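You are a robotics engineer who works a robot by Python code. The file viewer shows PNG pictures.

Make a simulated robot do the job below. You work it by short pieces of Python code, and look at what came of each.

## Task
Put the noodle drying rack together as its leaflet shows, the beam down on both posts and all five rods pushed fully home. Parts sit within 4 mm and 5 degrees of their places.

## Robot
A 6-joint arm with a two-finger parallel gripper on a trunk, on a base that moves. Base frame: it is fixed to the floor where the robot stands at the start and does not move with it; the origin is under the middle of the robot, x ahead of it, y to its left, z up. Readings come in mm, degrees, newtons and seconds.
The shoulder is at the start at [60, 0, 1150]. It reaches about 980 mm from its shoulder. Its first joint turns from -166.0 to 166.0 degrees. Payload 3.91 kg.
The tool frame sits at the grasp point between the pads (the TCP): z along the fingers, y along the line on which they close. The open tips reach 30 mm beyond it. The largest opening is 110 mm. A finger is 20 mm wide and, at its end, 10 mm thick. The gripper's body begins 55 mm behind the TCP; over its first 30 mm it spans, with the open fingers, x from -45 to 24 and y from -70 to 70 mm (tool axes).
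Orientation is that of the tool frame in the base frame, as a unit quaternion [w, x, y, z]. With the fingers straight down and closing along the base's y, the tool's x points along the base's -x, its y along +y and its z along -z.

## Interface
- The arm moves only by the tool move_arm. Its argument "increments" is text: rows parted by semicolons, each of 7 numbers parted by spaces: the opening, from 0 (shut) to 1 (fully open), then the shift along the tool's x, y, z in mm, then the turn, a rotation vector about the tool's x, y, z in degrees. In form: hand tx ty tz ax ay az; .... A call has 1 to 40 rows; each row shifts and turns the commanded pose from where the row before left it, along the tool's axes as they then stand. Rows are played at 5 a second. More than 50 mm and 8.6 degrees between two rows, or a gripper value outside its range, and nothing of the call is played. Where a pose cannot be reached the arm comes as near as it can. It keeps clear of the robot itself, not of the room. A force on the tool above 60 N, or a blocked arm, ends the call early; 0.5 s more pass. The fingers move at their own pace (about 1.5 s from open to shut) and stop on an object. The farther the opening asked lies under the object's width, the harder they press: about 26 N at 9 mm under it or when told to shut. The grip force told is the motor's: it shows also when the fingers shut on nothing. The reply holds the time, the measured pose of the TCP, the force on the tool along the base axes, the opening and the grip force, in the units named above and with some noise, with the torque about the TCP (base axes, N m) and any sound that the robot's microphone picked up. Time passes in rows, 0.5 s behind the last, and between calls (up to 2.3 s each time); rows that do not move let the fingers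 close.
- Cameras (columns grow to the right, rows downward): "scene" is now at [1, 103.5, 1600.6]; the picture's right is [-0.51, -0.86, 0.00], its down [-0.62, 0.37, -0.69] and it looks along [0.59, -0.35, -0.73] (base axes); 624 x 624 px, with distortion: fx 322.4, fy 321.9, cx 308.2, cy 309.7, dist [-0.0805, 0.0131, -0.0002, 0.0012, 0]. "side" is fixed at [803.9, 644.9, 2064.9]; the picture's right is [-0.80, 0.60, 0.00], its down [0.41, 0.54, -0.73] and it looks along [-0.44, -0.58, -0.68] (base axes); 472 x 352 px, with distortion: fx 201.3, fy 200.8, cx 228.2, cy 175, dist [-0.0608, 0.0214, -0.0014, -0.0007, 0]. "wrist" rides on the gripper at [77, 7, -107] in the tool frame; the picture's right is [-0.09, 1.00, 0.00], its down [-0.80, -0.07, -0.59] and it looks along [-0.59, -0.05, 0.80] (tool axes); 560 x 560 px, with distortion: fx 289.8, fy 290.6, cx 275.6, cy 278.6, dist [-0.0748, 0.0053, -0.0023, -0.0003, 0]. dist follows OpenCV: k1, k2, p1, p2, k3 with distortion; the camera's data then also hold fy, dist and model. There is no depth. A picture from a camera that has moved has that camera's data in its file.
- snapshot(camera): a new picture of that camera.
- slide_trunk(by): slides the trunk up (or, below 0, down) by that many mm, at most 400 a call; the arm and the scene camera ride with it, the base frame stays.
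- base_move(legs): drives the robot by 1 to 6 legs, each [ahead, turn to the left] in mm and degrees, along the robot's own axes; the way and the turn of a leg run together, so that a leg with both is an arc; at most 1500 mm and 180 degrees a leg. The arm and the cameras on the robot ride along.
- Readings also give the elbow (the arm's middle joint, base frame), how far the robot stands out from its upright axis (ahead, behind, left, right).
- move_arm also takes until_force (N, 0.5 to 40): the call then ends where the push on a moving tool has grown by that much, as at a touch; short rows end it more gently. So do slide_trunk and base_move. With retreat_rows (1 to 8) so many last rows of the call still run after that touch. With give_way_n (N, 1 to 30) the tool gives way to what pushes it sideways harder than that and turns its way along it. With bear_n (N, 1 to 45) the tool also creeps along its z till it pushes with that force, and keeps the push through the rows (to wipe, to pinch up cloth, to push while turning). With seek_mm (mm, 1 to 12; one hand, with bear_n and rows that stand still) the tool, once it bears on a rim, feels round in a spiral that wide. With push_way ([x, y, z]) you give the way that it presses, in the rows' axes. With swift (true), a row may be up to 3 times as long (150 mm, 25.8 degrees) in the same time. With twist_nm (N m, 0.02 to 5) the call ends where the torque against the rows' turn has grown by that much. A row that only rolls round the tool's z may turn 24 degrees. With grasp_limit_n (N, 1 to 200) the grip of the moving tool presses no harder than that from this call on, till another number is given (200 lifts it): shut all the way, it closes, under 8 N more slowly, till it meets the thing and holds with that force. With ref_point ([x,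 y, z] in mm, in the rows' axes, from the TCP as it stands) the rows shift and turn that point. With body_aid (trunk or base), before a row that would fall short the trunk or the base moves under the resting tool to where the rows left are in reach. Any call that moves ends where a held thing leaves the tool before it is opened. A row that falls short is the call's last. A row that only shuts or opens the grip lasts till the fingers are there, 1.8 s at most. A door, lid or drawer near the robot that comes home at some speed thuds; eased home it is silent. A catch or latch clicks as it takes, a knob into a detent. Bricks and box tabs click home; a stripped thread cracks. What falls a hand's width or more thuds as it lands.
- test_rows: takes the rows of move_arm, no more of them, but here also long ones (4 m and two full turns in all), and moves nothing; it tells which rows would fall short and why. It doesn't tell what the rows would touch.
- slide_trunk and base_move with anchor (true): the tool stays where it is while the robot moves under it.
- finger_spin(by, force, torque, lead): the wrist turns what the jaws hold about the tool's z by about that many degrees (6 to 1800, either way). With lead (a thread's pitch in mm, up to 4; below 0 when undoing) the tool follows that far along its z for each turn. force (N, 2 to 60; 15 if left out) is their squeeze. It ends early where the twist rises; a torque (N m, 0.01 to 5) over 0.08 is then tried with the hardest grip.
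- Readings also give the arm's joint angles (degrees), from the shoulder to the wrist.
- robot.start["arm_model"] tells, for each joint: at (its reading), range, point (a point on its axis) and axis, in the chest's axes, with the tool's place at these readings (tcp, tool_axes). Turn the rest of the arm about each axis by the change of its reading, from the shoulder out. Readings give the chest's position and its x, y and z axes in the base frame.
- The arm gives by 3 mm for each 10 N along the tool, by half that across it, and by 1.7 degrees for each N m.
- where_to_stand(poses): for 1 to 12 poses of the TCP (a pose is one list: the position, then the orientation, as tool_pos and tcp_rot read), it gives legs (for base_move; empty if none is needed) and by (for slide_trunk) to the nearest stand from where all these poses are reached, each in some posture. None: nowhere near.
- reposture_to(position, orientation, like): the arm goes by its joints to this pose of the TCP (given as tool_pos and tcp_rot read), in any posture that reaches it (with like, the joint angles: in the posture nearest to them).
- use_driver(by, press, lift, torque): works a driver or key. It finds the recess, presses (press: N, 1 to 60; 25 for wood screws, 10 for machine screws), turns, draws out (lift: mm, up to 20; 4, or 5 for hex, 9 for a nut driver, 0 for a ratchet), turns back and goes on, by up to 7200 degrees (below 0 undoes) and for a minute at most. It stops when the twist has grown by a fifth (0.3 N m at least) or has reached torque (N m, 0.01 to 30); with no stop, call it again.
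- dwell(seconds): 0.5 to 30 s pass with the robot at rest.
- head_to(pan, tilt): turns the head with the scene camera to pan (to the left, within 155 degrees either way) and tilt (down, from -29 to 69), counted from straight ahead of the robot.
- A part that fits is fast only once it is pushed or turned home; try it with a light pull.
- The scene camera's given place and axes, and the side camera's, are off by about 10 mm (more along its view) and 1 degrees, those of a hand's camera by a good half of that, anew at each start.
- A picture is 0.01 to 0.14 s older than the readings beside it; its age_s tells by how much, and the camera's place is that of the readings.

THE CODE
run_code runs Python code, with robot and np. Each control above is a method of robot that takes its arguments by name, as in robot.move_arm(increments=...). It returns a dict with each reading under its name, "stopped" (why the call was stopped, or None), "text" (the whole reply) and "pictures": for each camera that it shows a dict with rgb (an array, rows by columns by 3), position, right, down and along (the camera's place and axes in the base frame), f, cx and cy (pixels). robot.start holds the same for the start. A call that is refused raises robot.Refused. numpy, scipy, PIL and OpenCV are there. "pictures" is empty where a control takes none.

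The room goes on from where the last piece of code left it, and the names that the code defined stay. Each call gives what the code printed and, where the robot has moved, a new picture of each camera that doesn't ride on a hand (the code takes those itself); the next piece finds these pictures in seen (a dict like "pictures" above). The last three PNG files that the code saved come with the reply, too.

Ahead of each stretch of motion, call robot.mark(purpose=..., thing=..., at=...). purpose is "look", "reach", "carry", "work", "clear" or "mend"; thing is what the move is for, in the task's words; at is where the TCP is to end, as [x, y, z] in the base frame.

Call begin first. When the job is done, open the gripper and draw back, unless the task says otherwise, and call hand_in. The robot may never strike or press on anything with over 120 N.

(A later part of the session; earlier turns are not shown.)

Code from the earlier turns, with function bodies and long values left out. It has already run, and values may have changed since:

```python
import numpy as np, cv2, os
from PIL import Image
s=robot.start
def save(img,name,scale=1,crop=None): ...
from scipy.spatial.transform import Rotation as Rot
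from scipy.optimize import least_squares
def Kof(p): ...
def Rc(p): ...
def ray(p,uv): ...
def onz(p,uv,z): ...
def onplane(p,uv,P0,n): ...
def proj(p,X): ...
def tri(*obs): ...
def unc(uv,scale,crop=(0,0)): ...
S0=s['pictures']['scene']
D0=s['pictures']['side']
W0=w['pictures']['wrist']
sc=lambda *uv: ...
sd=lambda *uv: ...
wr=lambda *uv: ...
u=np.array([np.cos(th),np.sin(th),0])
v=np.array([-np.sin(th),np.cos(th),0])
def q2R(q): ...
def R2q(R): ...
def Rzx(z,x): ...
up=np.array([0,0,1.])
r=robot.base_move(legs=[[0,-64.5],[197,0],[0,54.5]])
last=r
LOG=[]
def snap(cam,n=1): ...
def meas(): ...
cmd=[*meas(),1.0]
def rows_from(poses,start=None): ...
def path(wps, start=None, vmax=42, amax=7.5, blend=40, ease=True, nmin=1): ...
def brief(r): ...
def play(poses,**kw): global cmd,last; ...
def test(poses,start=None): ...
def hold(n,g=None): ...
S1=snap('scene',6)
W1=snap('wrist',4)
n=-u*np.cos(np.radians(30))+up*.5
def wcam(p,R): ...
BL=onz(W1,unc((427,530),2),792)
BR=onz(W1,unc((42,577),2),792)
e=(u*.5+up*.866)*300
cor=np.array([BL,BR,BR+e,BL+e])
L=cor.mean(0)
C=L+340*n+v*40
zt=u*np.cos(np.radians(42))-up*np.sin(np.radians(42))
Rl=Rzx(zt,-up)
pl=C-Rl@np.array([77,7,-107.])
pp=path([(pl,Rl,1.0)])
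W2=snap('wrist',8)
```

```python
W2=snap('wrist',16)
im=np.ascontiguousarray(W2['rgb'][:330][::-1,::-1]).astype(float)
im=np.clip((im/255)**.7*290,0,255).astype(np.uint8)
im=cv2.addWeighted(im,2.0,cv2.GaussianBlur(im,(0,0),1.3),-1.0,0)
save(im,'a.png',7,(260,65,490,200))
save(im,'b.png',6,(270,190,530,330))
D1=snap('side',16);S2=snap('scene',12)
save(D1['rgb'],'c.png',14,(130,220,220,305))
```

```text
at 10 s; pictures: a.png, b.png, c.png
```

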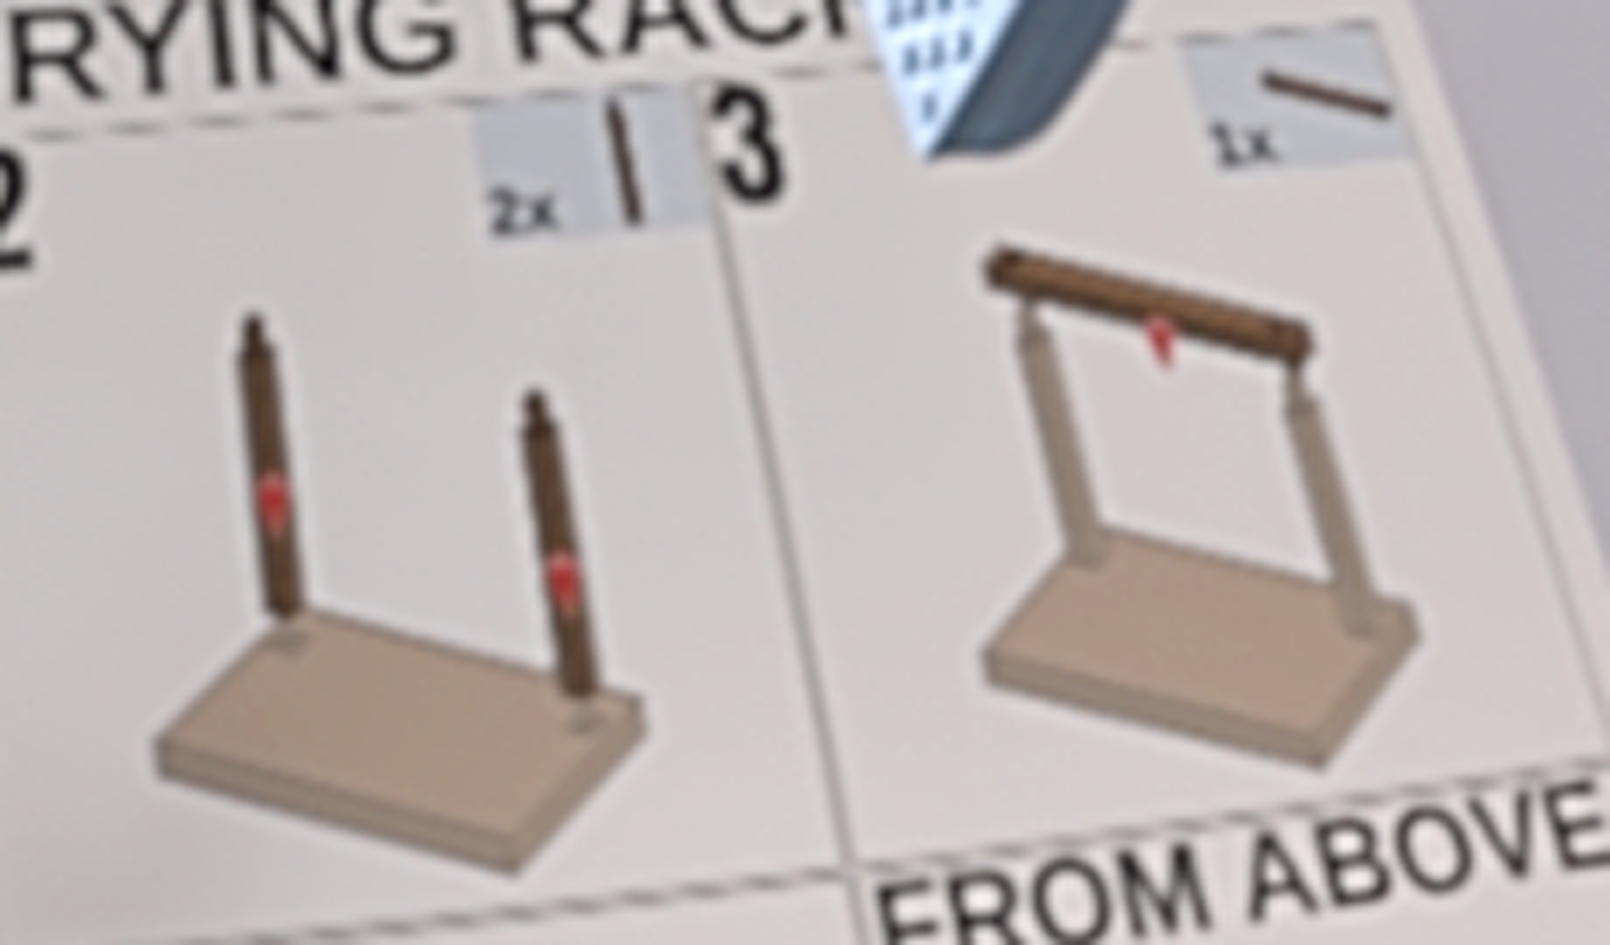

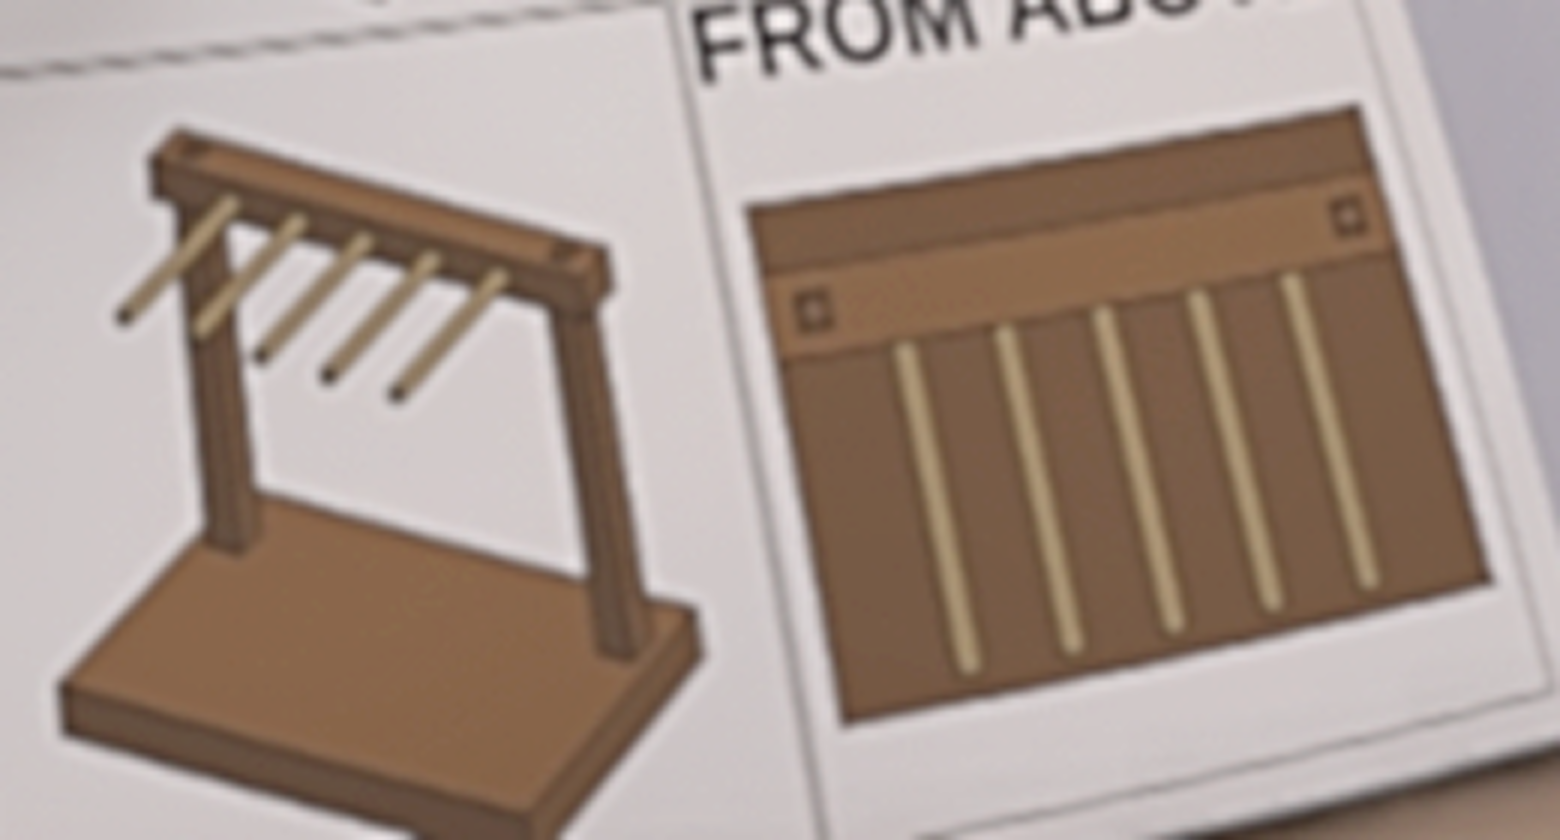

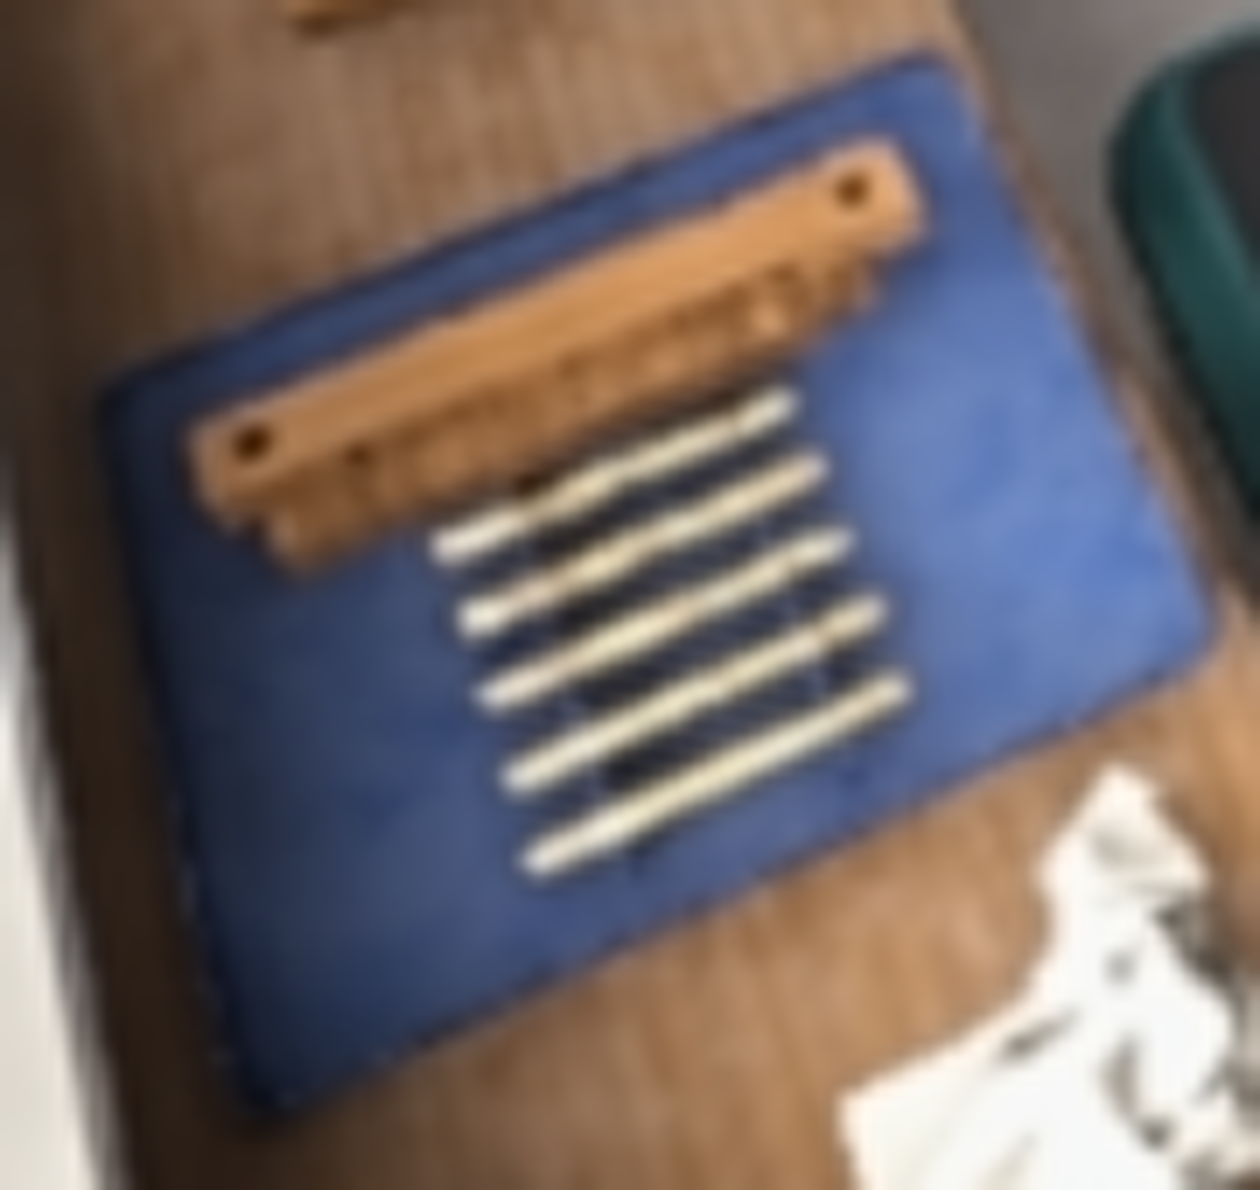

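```python
AM=s['arm_model']
IDX=[0,1,3,4,5,6]
def fk_chest(q):
    R=np.eye(3);t=np.zeros(3);pts=[]
    for i,qi in zip(IDX,q):
        ax=np.array(AM['axis'][i]);ax/=np.linalg.norm(ax);p=np.array(AM['point'][i])
        pts.append(R@p+t)
        Ri=Rot.from_rotvec(ax*np.radians(qi-AM['at'][i])).as_matrix()
        t=t+R@(p-Ri@p);R=R@Ri
    return R@np.array(AM['tcp'])+t,R@np.array(AM['tool_axes']).T,np.array(pts)
def chest(): return np.array(last['chest position']),np.array(last['chest axes']).T
def fk(q):
    p,R,pts=fk_chest(q);c,Cm=chest();return c+Cm@p,Cm@R,c+pts@Cm.T
def qnow(): return np.array(last['joint angles'])[IDX]
def ik(p,R,q0):
    def f(q):
        pp,RR,_=fk(q);return np.r_[pp-p,200*Rot.from_matrix(RR@R.T).as_rotvec()]
    o=least_squares(f,q0,method='lm');return o.x,np.linalg.norm(o.fun)
def jtrace(poses,q0=None,every=1):
    q=qnow() if q0 is None else q0
    for i,(p,R,g) in enumerate(poses):
        q2,e=ik(p,R,q)
        if every and (i%every==0 or i==len(poses)-1): print(i,p,q2,'e%.1f'%e,'dq%.0f'%np.abs(q2-q).max())
        q=q2
    return q
print(last['chest axes'],fk(qnow())[0],last['tool_pos'])
def Rt(tilt,yaw=0,U=None):
    # fingers down, camera on the robot's side; tilt>0 tips the fingers forward
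    U=u if U is None else U
    Rz=Rot.from_euler('z',yaw,degrees=True).as_matrix();U=Rz@U
    t=np.radians(tilt);return Rzx(U*np.sin(t)-up*np.cos(t),-U*np.cos(t)-up*np.sin(t))
pA=np.array([600,-520,965.]);RA=Rt(18)
print(proj(wcam(pA,RA),[[700,-383,820],[650,-668,820],[546,-312,820],[475,-645,820]]))
pp=path([(np.array([440,-680,1030.]),Rt(33),0.85),(pA,RA,0.66)],blend=100)
jtrace(pp,every=3);test(pp)
robot.mark(purpose='reach',thing='beam',at=[717,-109,858])
play(pp)
W3=snap('wrist',8)
save(W3['rgb'],'a.png',2.5,(0,0,560,400))
```

```text
[[0.9771, -0.2128, 0.0], [0.2128, 0.9771, -0.0001], [0.0, 0.0001, 1.0]] [ 368.9 -876.9 1079.5] [369.3, -877.2, 1080.3]
[[436.9 187.5]
 [142.3 211.7]
 [592.9 -42.9]
 [  6.2 -14.4]]
0 [ 372.8 -864.3 1074.4] [  70.    47.3   77.3   58.1   55.2 -107.4] e0.0 dq3
3 [ 409.8 -763.  1050. ] [  62.9   37.4   97.8   58.2   42.6 -109.1] e0.0 dq7
6 [ 464.7 -662.4 1021. ] [  51.3   32.   110.9   57.    29.8 -102.4] e0.0 dq4
9 [ 542.5 -577.5  988.3] [ 36.1  33.3 113.1  44.6  20.6 -78.8] e0.0 dq10
12 [ 600. -520.  965.] [ 25.6  36.8 109.7  26.   19.3 -51.4] e0.0 dq5
every row is in reach
t 13.5 pos [601.3, -521.0, 966.3] F [1.1, -0.3, -0.3] T [0.03, -0.02, -0.02] gap 76.8 grip 0.0 J [25.7, 36.6, 0.0, 109.8, 25.9, 19.4, -51.5] stop None
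   > joints allow a turn about the tool's z of: [220.0, -120.0]
   err [ 1.3 -1.   1.3] [0.1 0.1 0.1]
at 14 s; pictures: scene, side, a.png
```

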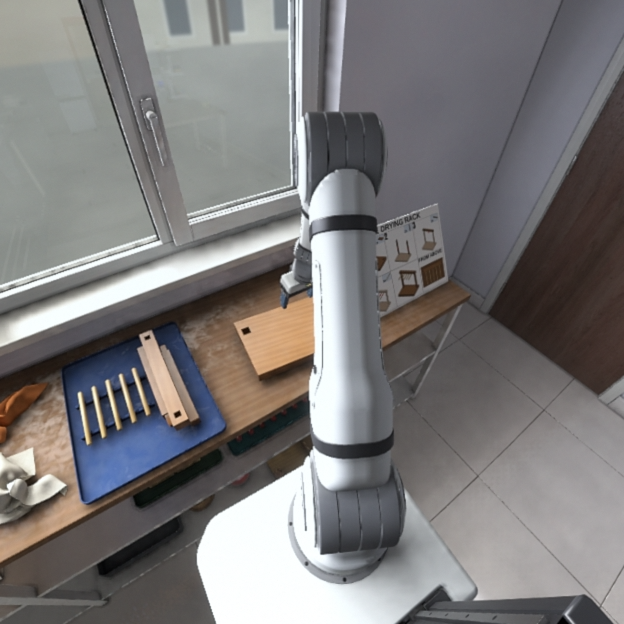

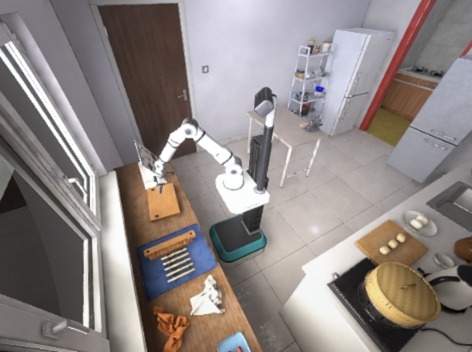

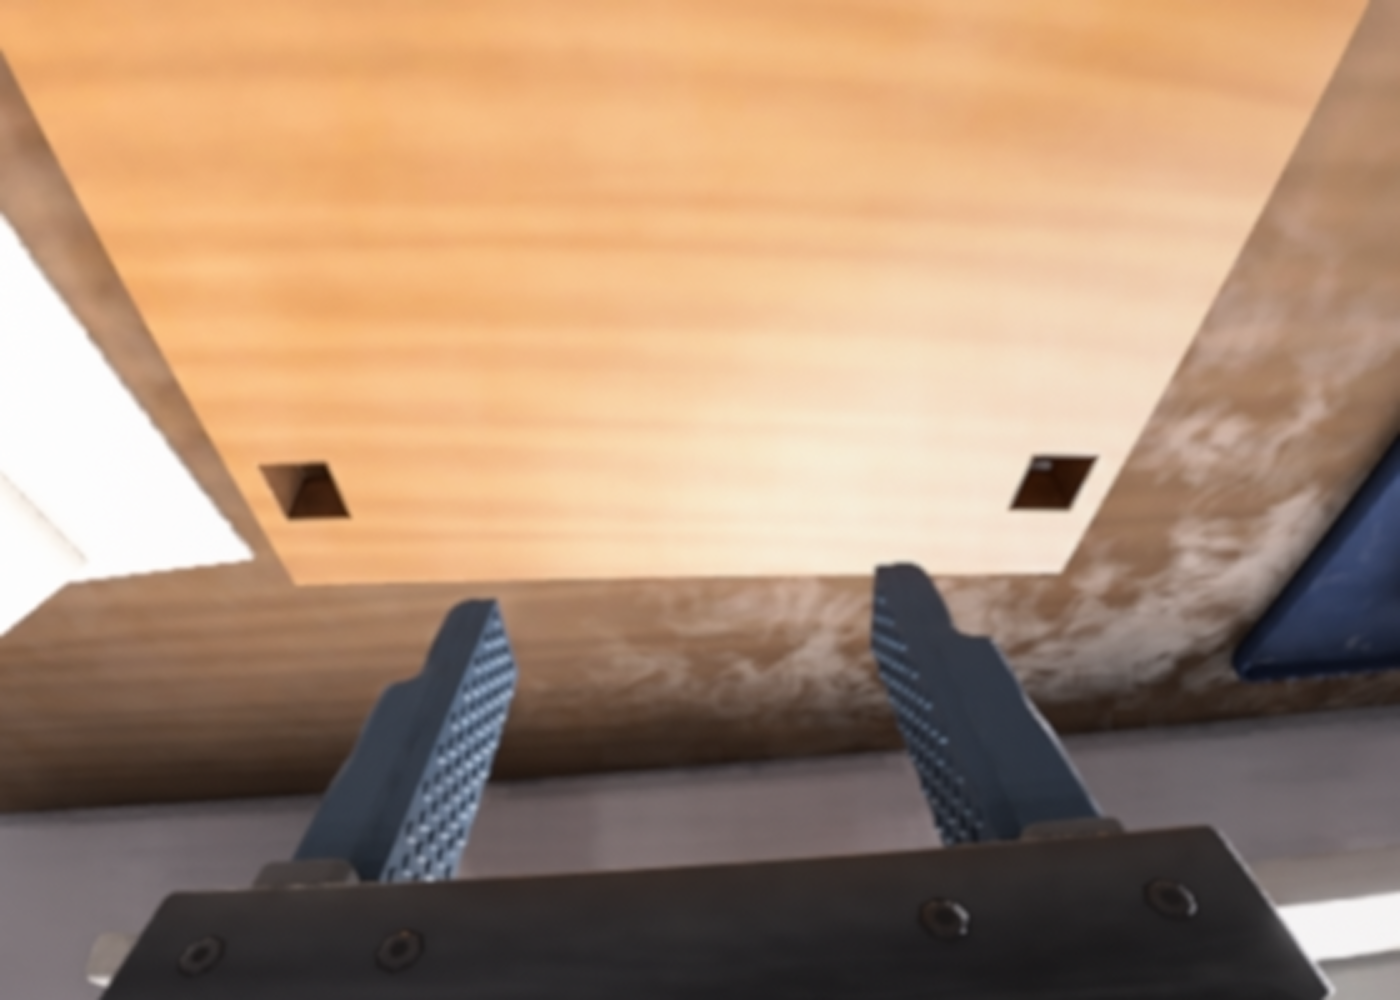

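```python
pB=np.array([675,-230,965.]);RB=Rt(5)
print(proj(wcam(pB,RB),[[700,-383,820],[574,-85,850],[860,-134,850]]))
pp=path([(pB,RB,0.66)])
jtrace(pp,every=2)
play(pp)
W4=snap('wrist',8)
save(W4['rgb'],'a.png',2.5,(0,0,560,400))
```

```text
[[133.1 228.8]
 [489.8 -61.5]
 [400.1 311.3]]
0 [ 603.2 -507.6  965. ] [ 24.2  36.4 110.4  24.2  19.1 -48.4] e0.0 dq3
2 [ 619.2 -445.7  965. ] [ 16.7  35.  112.6  14.7  19.  -32.3] e0.0 dq9
4 [ 637.5 -375.   965. ] [  8.   34.5 113.    5.6  21.2 -15.3] e0.0 dq8
6 [ 655.8 -304.3  965. ] [ -0.6  35.2 111.2   0.6  25.3  -2.1] e0.0 dq6
8 [ 671.8 -242.4  965. ] [ -7.8  36.6 107.8  -1.1  30.    6.4] e0.0 dq3
9 [ 675. -230.  965.] [ -9.2  37.  107.   -1.2  31.    7.9] e0.0 dq1
t 16.1 pos [677.1, -230.9, 966.9] F [-0.4, 0.1, -0.2] T [-0.01, -0.02, 0.01] gap 72.6 grip 0.0 J [-9.1, 37.0, 0.0, 106.6, -1.2, 31.7, 7.6] stop None
   > joints allow a turn about the tool's z of: [160.0, -180.0]
   err [ 2.1 -0.9  1.9] [-0.1  0.3  0.1]
at 16 s; pictures: scene, side, a.png
```

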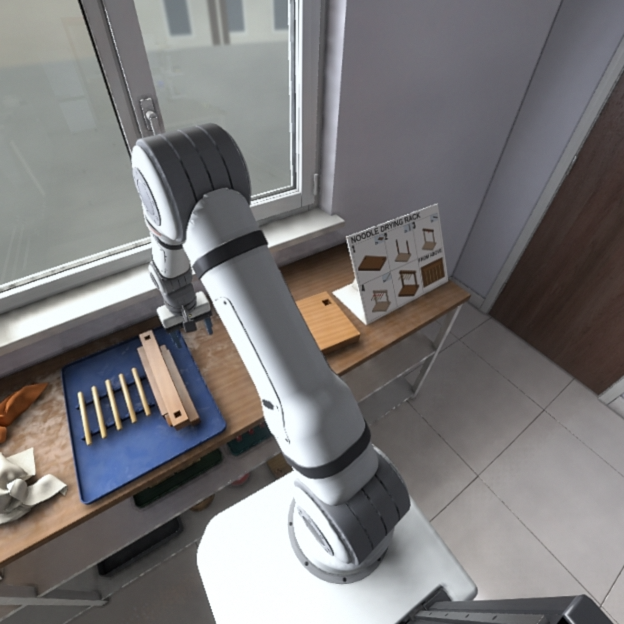

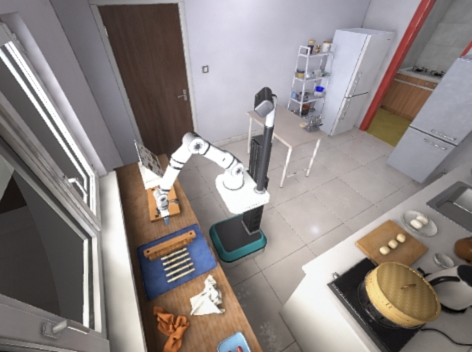

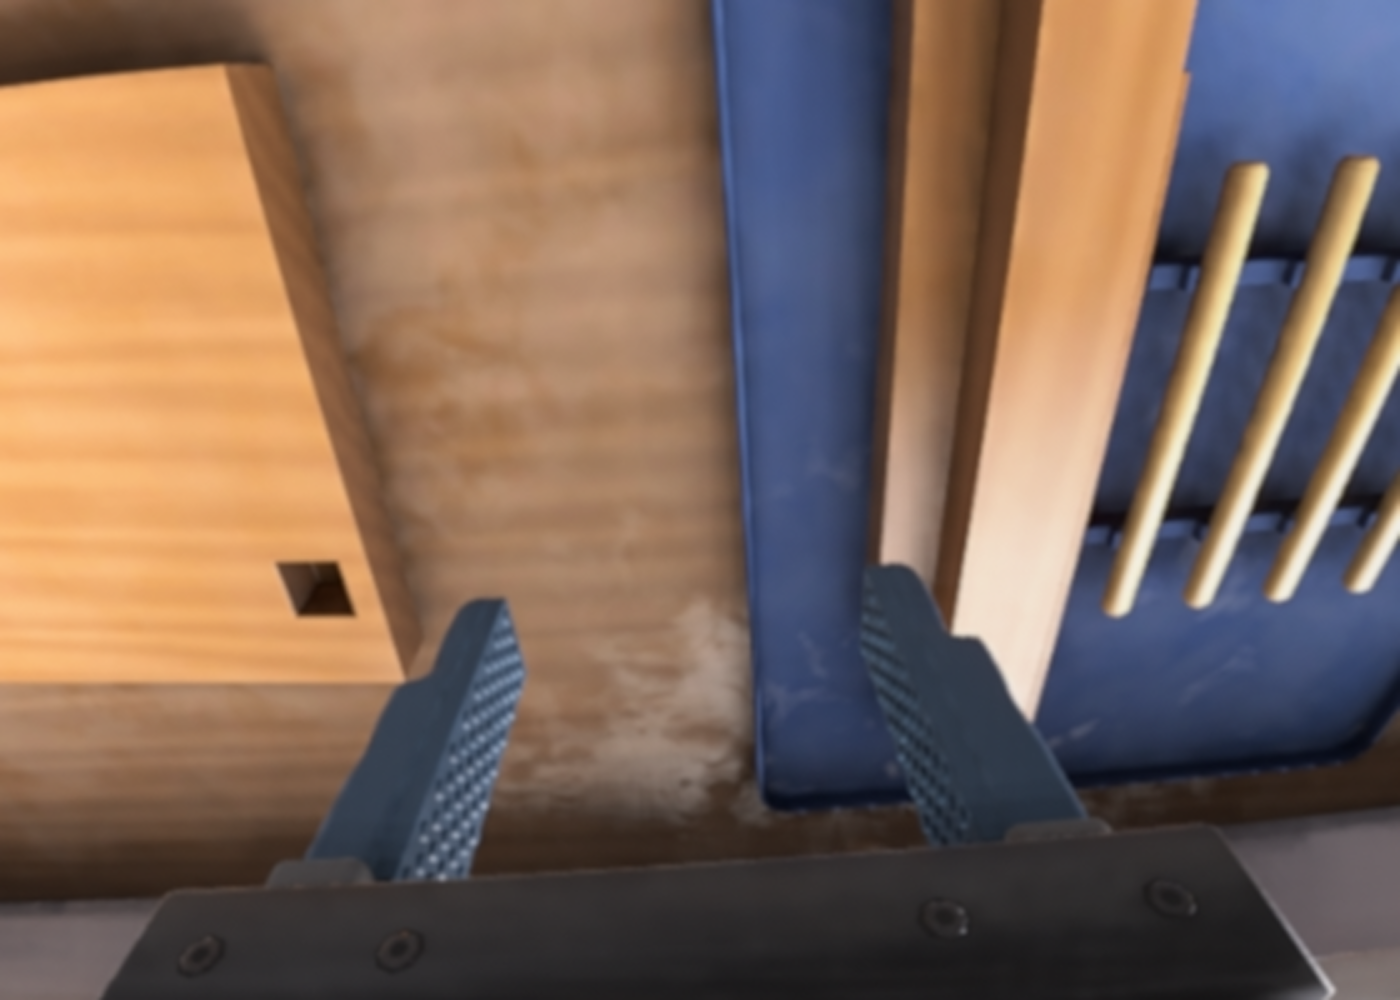

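```python
from scipy.ndimage import map_coordinates, gaussian_filter
np.set_printoptions(precision=2,suppress=True,linewidth=160)
PAR={};PRI={}
def par(name,val,sig=None):
    PAR[name]=np.atleast_1d(np.array(val,float))
    if sig is not None: PRI[name]=(PAR[name].copy(),np.ones(len(PAR[name]))*np.array(sig,float))
    elif name in PRI: del PRI[name]
VIEW={}
par('c_wrist',np.zeros(6),[4,4,4,.6,.6,.6]);par('c_scene',np.zeros(6),[10,10,15,1,1,1]);par('c_side',np.zeros(6),[10,10,15,1,1,1])
par('odo',np.zeros(3),[3,3,.3])
def addview(name,p,kind,early=False,sig=(.4,.06)):
    VIEW[name]=dict(p=p,kind=kind,early=early)
    par('v_'+name,np.zeros(6),[sig[0]]*3+[sig[1]]*3)
def cam(name,P=None):
    P=PAR if P is None else P
    V=VIEW[name];p=V['p'];c=P['c_'+V['kind']]+P['v_'+name]
    R=Rc(p);U_,_,Vt=np.linalg.svd(R);R=U_@Vt
    o=p['position']+R@c[:3];R=R@Rot.from_rotvec(np.radians(c[3:])).as_matrix()
    if V['early']:
        Rz=Rot.from_euler('z',P['odo'][2],degrees=True).as_matrix();o=Rz@o+np.r_[P['odo'][:2],0];R=Rz@R
    q=dict(p);q['position']=o;q['right'],q['down'],q['along']=R.T
    return q
def frame(x): # x,y,z,yaw
    return np.array(x[:3]),Rot.from_euler('z',x[3],degrees=True).as_matrix()
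# board: origin midway between sockets on top face; x = away from robot
par('board',[675,-525,820,-11]);par('bdim',[145,12.5,165,50,170,30])  # half spacing, half socket, front, back, half width, thick
def B(f):
    def g(P):
        o,R=frame(P['board']);return o+R@np.array(f(*P['bdim']),float)
    return g
sock=lambda sy,ix,iy:B(lambda hs,h,fr,bk,hw,t:(ix*h,sy*hs+iy*h,0))
bcor=lambda ix,iy,iz=0:B(lambda hs,h,fr,bk,hw,t:(bk if ix>0 else -fr,iy*hw,-iz*t))
PTS=[];EDG=[]
def pt(view,fn,uv,sig=.6): PTS.append((view,fn,np.array(uv,float),sig))
def resid(P,pts,edg):
    cams={};out=[]
    for view,fn,uv,sig in pts:
        if view not in cams:cams[view]=cam(view,P)
        out.append((proj(cams[view],fn(P))[0]-uv)/sig)
    for E in edg:
        if E.get('uv') is None or len(E['uv'])==0: continue
        view=E['view']
        if view not in cams:cams[view]=cam(view,P)
        X=E['fn'](P,E['t'],cams[view]);q=proj(cams[view],X)
        out.append(((q-E['uv'])*E['n']).sum(1)/E['sig']/np.sqrt(max(1,len(q)/3)))
    return out
def solve(free,pts=None,edg=None,show=True,cov=True):
    pts=PTS if pts is None else pts;edg=EDG if edg is None else edg
    x0=np.concatenate([PAR[k] for k in free])
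    def unpack(x):
        P=dict(PAR);i=0
        for k in free:P[k]=x[i:i+len(PAR[k])];i+=len(PAR[k])
        return P
    def f(x):
        P=unpack(x);o=resid(P,pts,edg)
        for k in free:
            if k in PRI:o.append((P[k]-PRI[k][0])/PRI[k][1])
        return np.concatenate(o)
    o=least_squares(f,x0,loss='soft_l1',f_scale=1.5,x_scale='jac',max_nfev=25)
    PAR.update({k:v.copy() for k,v in unpack(o.x).items()})
    sd=np.sqrt(np.diag(np.linalg.pinv(o.jac.T@o.jac)));i=0
    if show:
        print('rms',np.sqrt(np.mean(o.fun**2)).round(2))
        for k in free:
            n_=len(PAR[k])
            if show==2 or not k.startswith('v_'):print(k,PAR[k],'+-',sd[i:i+n_])
            i+=n_
def seg(a,b): return lambda P,t,c:a(P)[None]+(b(P)-a(P))[None]*t[:,None]
def edge(view,fn,t0=.15,t1=.85,n=None,sig=.3,name='',pol=0):
    q=proj(cam(view),fn(PAR,np.array([t0,t1]),cam(view)))
    n=n or int(np.clip(np.linalg.norm(q[1]-q[0])/3,3,20))
    E=dict(view=view,fn=fn,t_all=np.linspace(t0,t1,n),sig=sig,name=name,pol=pol,uv=None);return E
GAM=1.0
def measure(E,rng=2.5,thr=4):
    c=cam(E['view']);V=VIEW[E['view']]
    if 'f' not in V: V['f']=255*(c['rgb'].astype(float)/255)**GAM
    img=V['f'];t=E['t_all']
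    q=proj(c,E['fn'](PAR,t,c));q2=proj(c,E['fn'](PAR,t+1e-3,c));d=q2-q;d/=np.linalg.norm(d,axis=1)[:,None];nn=np.stack([-d[:,1],d[:,0]],1)
    ss=np.arange(-rng-1.5,rng+1.51,.1);T=[];UV=[];N=[]
    for i in range(len(t)):
        if not(3<q[i,0]<img.shape[1]-4 and 3<q[i,1]<img.shape[0]-4):continue
        pr=0
        for a in(-1,0,1):
            xy=q[i]+a*d[i]+ss[:,None]*nn[i]
            pr=pr+np.stack([map_coordinates(img[:,:,k],[xy[:,1],xy[:,0]],order=1,mode='nearest') for k in range(3)],1)/3
        g=gaussian_filter(pr,(6,0),order=(1,0),mode='nearest')*10
        m=np.linalg.norm(g,axis=1)
        if E['pol']: m=m*(np.sign(g.sum(1))==E['pol'])
        m2=m[15:-15];j=np.argmax(m2)
        if j==0 or j==len(m2)-1 or m2[j]<thr:continue
        T.append(t[i]);UV.append(q[i]+ss[15+j]*nn[i]);N.append(nn[i])
    E['t']=np.array(T);E['uv']=np.array(UV);E['n']=np.array(N)
def eres(edg):
    for E in edg:
        if len(E['uv'])==0: print(E['view'],E['name'],'none');continue
        c=cam(E['view']);e=((proj(c,E['fn'](PAR,E['t'],c))-E['uv'])*E['n']).sum(1)
        print(E['view'],E['name'],len(e),'%.2f %.2f'%(e.mean(),e.std()),end=' | ')
    print()
def overlay(view,fns,name,scale=2.5,crop=None,edg=(),pts=()):
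    c=cam(view);img=c['rgb'];crop=crop or (0,0,img.shape[1],min(img.shape[0],400) if VIEW[view]['kind']=='wrist' else img.shape[0])
    im=cv2.resize(img[crop[1]:crop[3],crop[0]:crop[2]],None,fx=scale,fy=scale,interpolation=cv2.INTER_CUBIC)
    T=lambda q:np.round(((np.array(q)-crop[:2]+.5)*scale-.5)*16).astype(np.int32)
    for fn in fns:
        X=fn(PAR,np.linspace(0,1,25),c);ok=(X-c['position'])@c['along']>20
        q=proj(c,X[ok]);q=q[(np.abs(q-280)<500).all(1)]
        if len(q)>1:cv2.polylines(im,[T(q)],False,(0,255,0),1,cv2.LINE_AA,4)
    for E in edg:
        if E['view']==view and E['uv'] is not None:
            for q in E['uv']:cv2.circle(im,tuple(int(x) for x in T(q)),24,(255,0,0),-1,cv2.LINE_AA,4)
    for X in pts: cv2.circle(im,tuple(int(x) for x in T(proj(c,X)[0])),40,(255,0,255),-1,cv2.LINE_AA,4)
    Image.fromarray(im).save(name)
addview('W0',W0,'wrist',True);addview('S0',S0,'scene',True)
for k,p in dict(W1=W1,W2=W2,W3=W3,W4=W4).items():addview(k,p,'wrist')
addview('S2',S2,'scene');addview('D1',D1,'side',sig=(.01,.001))
U25=lambda *uv:unc(uv,2.5);U2=lambda *uv:unc(uv,2)
for fn,uv in [(sock(-1,-1,-1),(260,464)),(sock(-1,-1,1),(327,462)),(sock(-1,1,1),(351,518)),(sock(-1,1,-1),(287,520)),(sock(1,-1,-1),(1031,457)),(sock(1,-1,1),(1099,456)),(sock(1,1,1),(1071,510)),(sock(1,1,-1),(1010,509)),(bcor(1,-1),(297,585)),(bcor(1,1),(1061,572))]:pt('W3',fn,U25(*uv))
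for fn,uv in [(sock(1,-1,-1),(275,562)),(sock(1,-1,1),(338,562)),(sock(1,1,1),(356,615)),(sock(1,1,-1),(298,615)),(bcor(-1,1),(225,64)),(bcor(-1,1,1),(272,66)),(bcor(1,1),(406,683))]:pt('W4',fn,U25(*uv))
for fn,uv in [(sock(-1,0,0),(526,647.5)),(bcor(-1,-1),(483,502)),(bcor(-1,1),(888,490)),(bcor(1,-1),(505,682))]:pt('W1',fn,U2(*uv))
a=unc((319,741),3);pt('W2',sock(-1,0,0),(559-a[0],329-a[1]))
for fn,uv in [(bcor(-1,-1),(171,520)),(bcor(-1,1),(551,573))]:pt('W0',fn,U2(*uv))
US=lambda *uv:unc(uv,4,(50,270))
for fn,uv in [(sock(1,0,0),(784,243)),(sock(-1,0,0),(1106,129)),(bcor(1,1),(735,214)),(bcor(1,-1),(1104,85)),(bcor(-1,1),(838,425))]:pt('S2',fn,US(*uv))
for fn,uv in [(sock(1,0,0),(872,237)),(bcor(-1,1),(912,415)),(bcor(1,1),(822,200))]:pt('S0',fn,unc(uv,5,(150,240)))
for fn,uv in [(sock(1,0,0),(282,576)),(sock(-1,0,0),(259,418)),(bcor(-1,1),(420,556)),(bcor(1,1),(246,604)),(bcor(-1,-1),(376,377))]:pt('D1',fn,unc(uv,6,(110,120)))
ALLV=lambda:['v_'+k for k in VIEW]
solve(['board','bdim','c_wrist','c_scene','c_side','odo']+ALLV())
for (vw,fn,uv,sg),e in zip(PTS,resid(PAR,PTS,[])):print(vw,e*sg,end=' ')
```

```text
rms 0.48
board [ 665.43 -536.24  814.31  -15.54] +- [2.58 3.9  2.37 0.14]
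bdim [145.51  13.06 170.89  49.82 170.49  30.41] +- [0.35 0.15 0.67 0.57 0.44 1.39]
c_wrist [ 0.08 -4.03 -1.64 -0.16 -0.19  0.29] +- [3.72 2.7  1.73 0.2  0.18 0.14]
c_scene [ 1.57  1.43  2.57  0.22  0.49 -0.79] +- [7.93 7.89 5.92 0.42 0.42 0.35]
c_side [-0.75 -1.52  0.59  0.16 -0.32 -0.33] +- [ 9.33  9.39 12.73  0.38  0.34  0.64]
odo [ 0.06  1.97 -0.06] +- [1.95 2.07 0.18]
W3 [-0.4   0.28] W3 [0.05 0.1 ] W3 [ 0.33 -0.38] W3 [ 0.44 -0.42] W3 [ 0.99 -0.84] W3 [-0.36 -0.06] W3 [-0.36 -0.31] W3 [-0.24 -0.03] W3 [ 0.03 -0.19] W3 [0.01 0.51] W4 [0.32 0.23] W4 [ 0.15 -0.  ] W4 [0.34 0.28] W4 [-0.25  0.37] W4 [-0.46  0.27] W4 [ 0.   -0.28] W4 [-0.12 -0.32] W1 [-0.22  0.03] W1 [-0.18  0.12] W1 [0.14 0.28] W1 [ 0.06 -0.35] W2 [-0.01  0.41] W0 [-0.43 -0.38] W0 [0.56 0.72] S2 [0.48 0.59] S2 [ 0.13 -0.06] S2 [ 0.15 -0.11] S2 [-0.21 -0.11] S2 [-0.44 -0.18] S0 [0.04 0.01] S0 [0.26 0.21] S0 [-0.41 -0.28] D1 [0.14 0.13] D1 [-0.    0.19] D1 [ 0.14 -0.44] D1 [-0.25 -0.02] D1 [-0.05  0.08]
at 16 s; pictures: none, as the robot has not moved
```

```python
def toolpose(view,P=None):
    # tool pose that belongs to a wrist picture (from the nominal camera pose)
    p=VIEW[view]['p'];R=Rc(p)@Rcam.T;U_,_,Vt=np.linalg.svd(R);R=U_@Vt
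    return p['position']-R@tcam,R
Rs_=[];ts_=[]
for p in (W1,W2,W3,W4):
    p0,R0=p['tool'];Rs_.append(R0.T@Rc(p));ts_.append(R0.T@(p['position']-p0));print(ts_[-1],np.degrees(Rot.from_matrix(Rs_[-1]).as_rotvec()))
R0=q2R(s['tcp_rot']);print(R0.T@(W0['position']-s['tool_pos']))
Rcam=Rot.from_matrix(np.array(Rs_)).mean().as_matrix();tcam=np.mean(ts_,0)
def TL(view,f):
    p,R=toolpose(view)
    def g(P):
        # rides with the hand: share the view's own small correction
        c0=VIEW[view]['p'];Rc0=R@Rcam;d=P['v_'+view];X=p+R@np.array(f(P),float)
        return c0['position']+Rc0@(d[:3]+Rot.from_rotvec(np.radians(d[3:])).apply(Rc0.T@(X-c0['position'])))
    return g
def fing(view,gap):
    o=[]
    for sy in(-1,1):
        for sx in(-1,1):o.append(seg(TL(view,lambda P,sx=sx,sy=sy:(10*sx,sy*gap/2,-40)),TL(view,lambda P,sx=sx,sy=sy:(10*sx,sy*gap/2,30))))
        o.append(seg(TL(view,lambda P,sy=sy:(10,sy*gap/2,30)),TL(view,lambda P,sy=sy:(-10,sy*gap/2,30))))
        o.append(seg(TL(view,lambda P,sy=sy:(10,sy*gap/2,30)),TL(view,lambda P,sy=sy:(10,sy*(gap/2+10),30))))
    return o
overlay('W4',fing('W4',72.6),'a.png',5,(110,210,440,370))
overlay('W2',fing('W2',109.9),'b.png',4,(60,200,490,370))
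save(S2['rgb'],'c.png',10,(120,320,230,440))
```

```text
[  77.44    5.88 -107.55] [-27.65 -30.14  91.41]
[  76.4     7.34 -105.36] [-27.59 -30.15  91.48]
[  77.57    6.29 -106.49] [-27.66 -30.18  91.47]
[  78.92    7.32 -106.1 ] [-27.8  -29.96  91.4 ]
[  76.8    5.9 -106.4]
at 16 s; pictures: a.png, b.png, c.png
```

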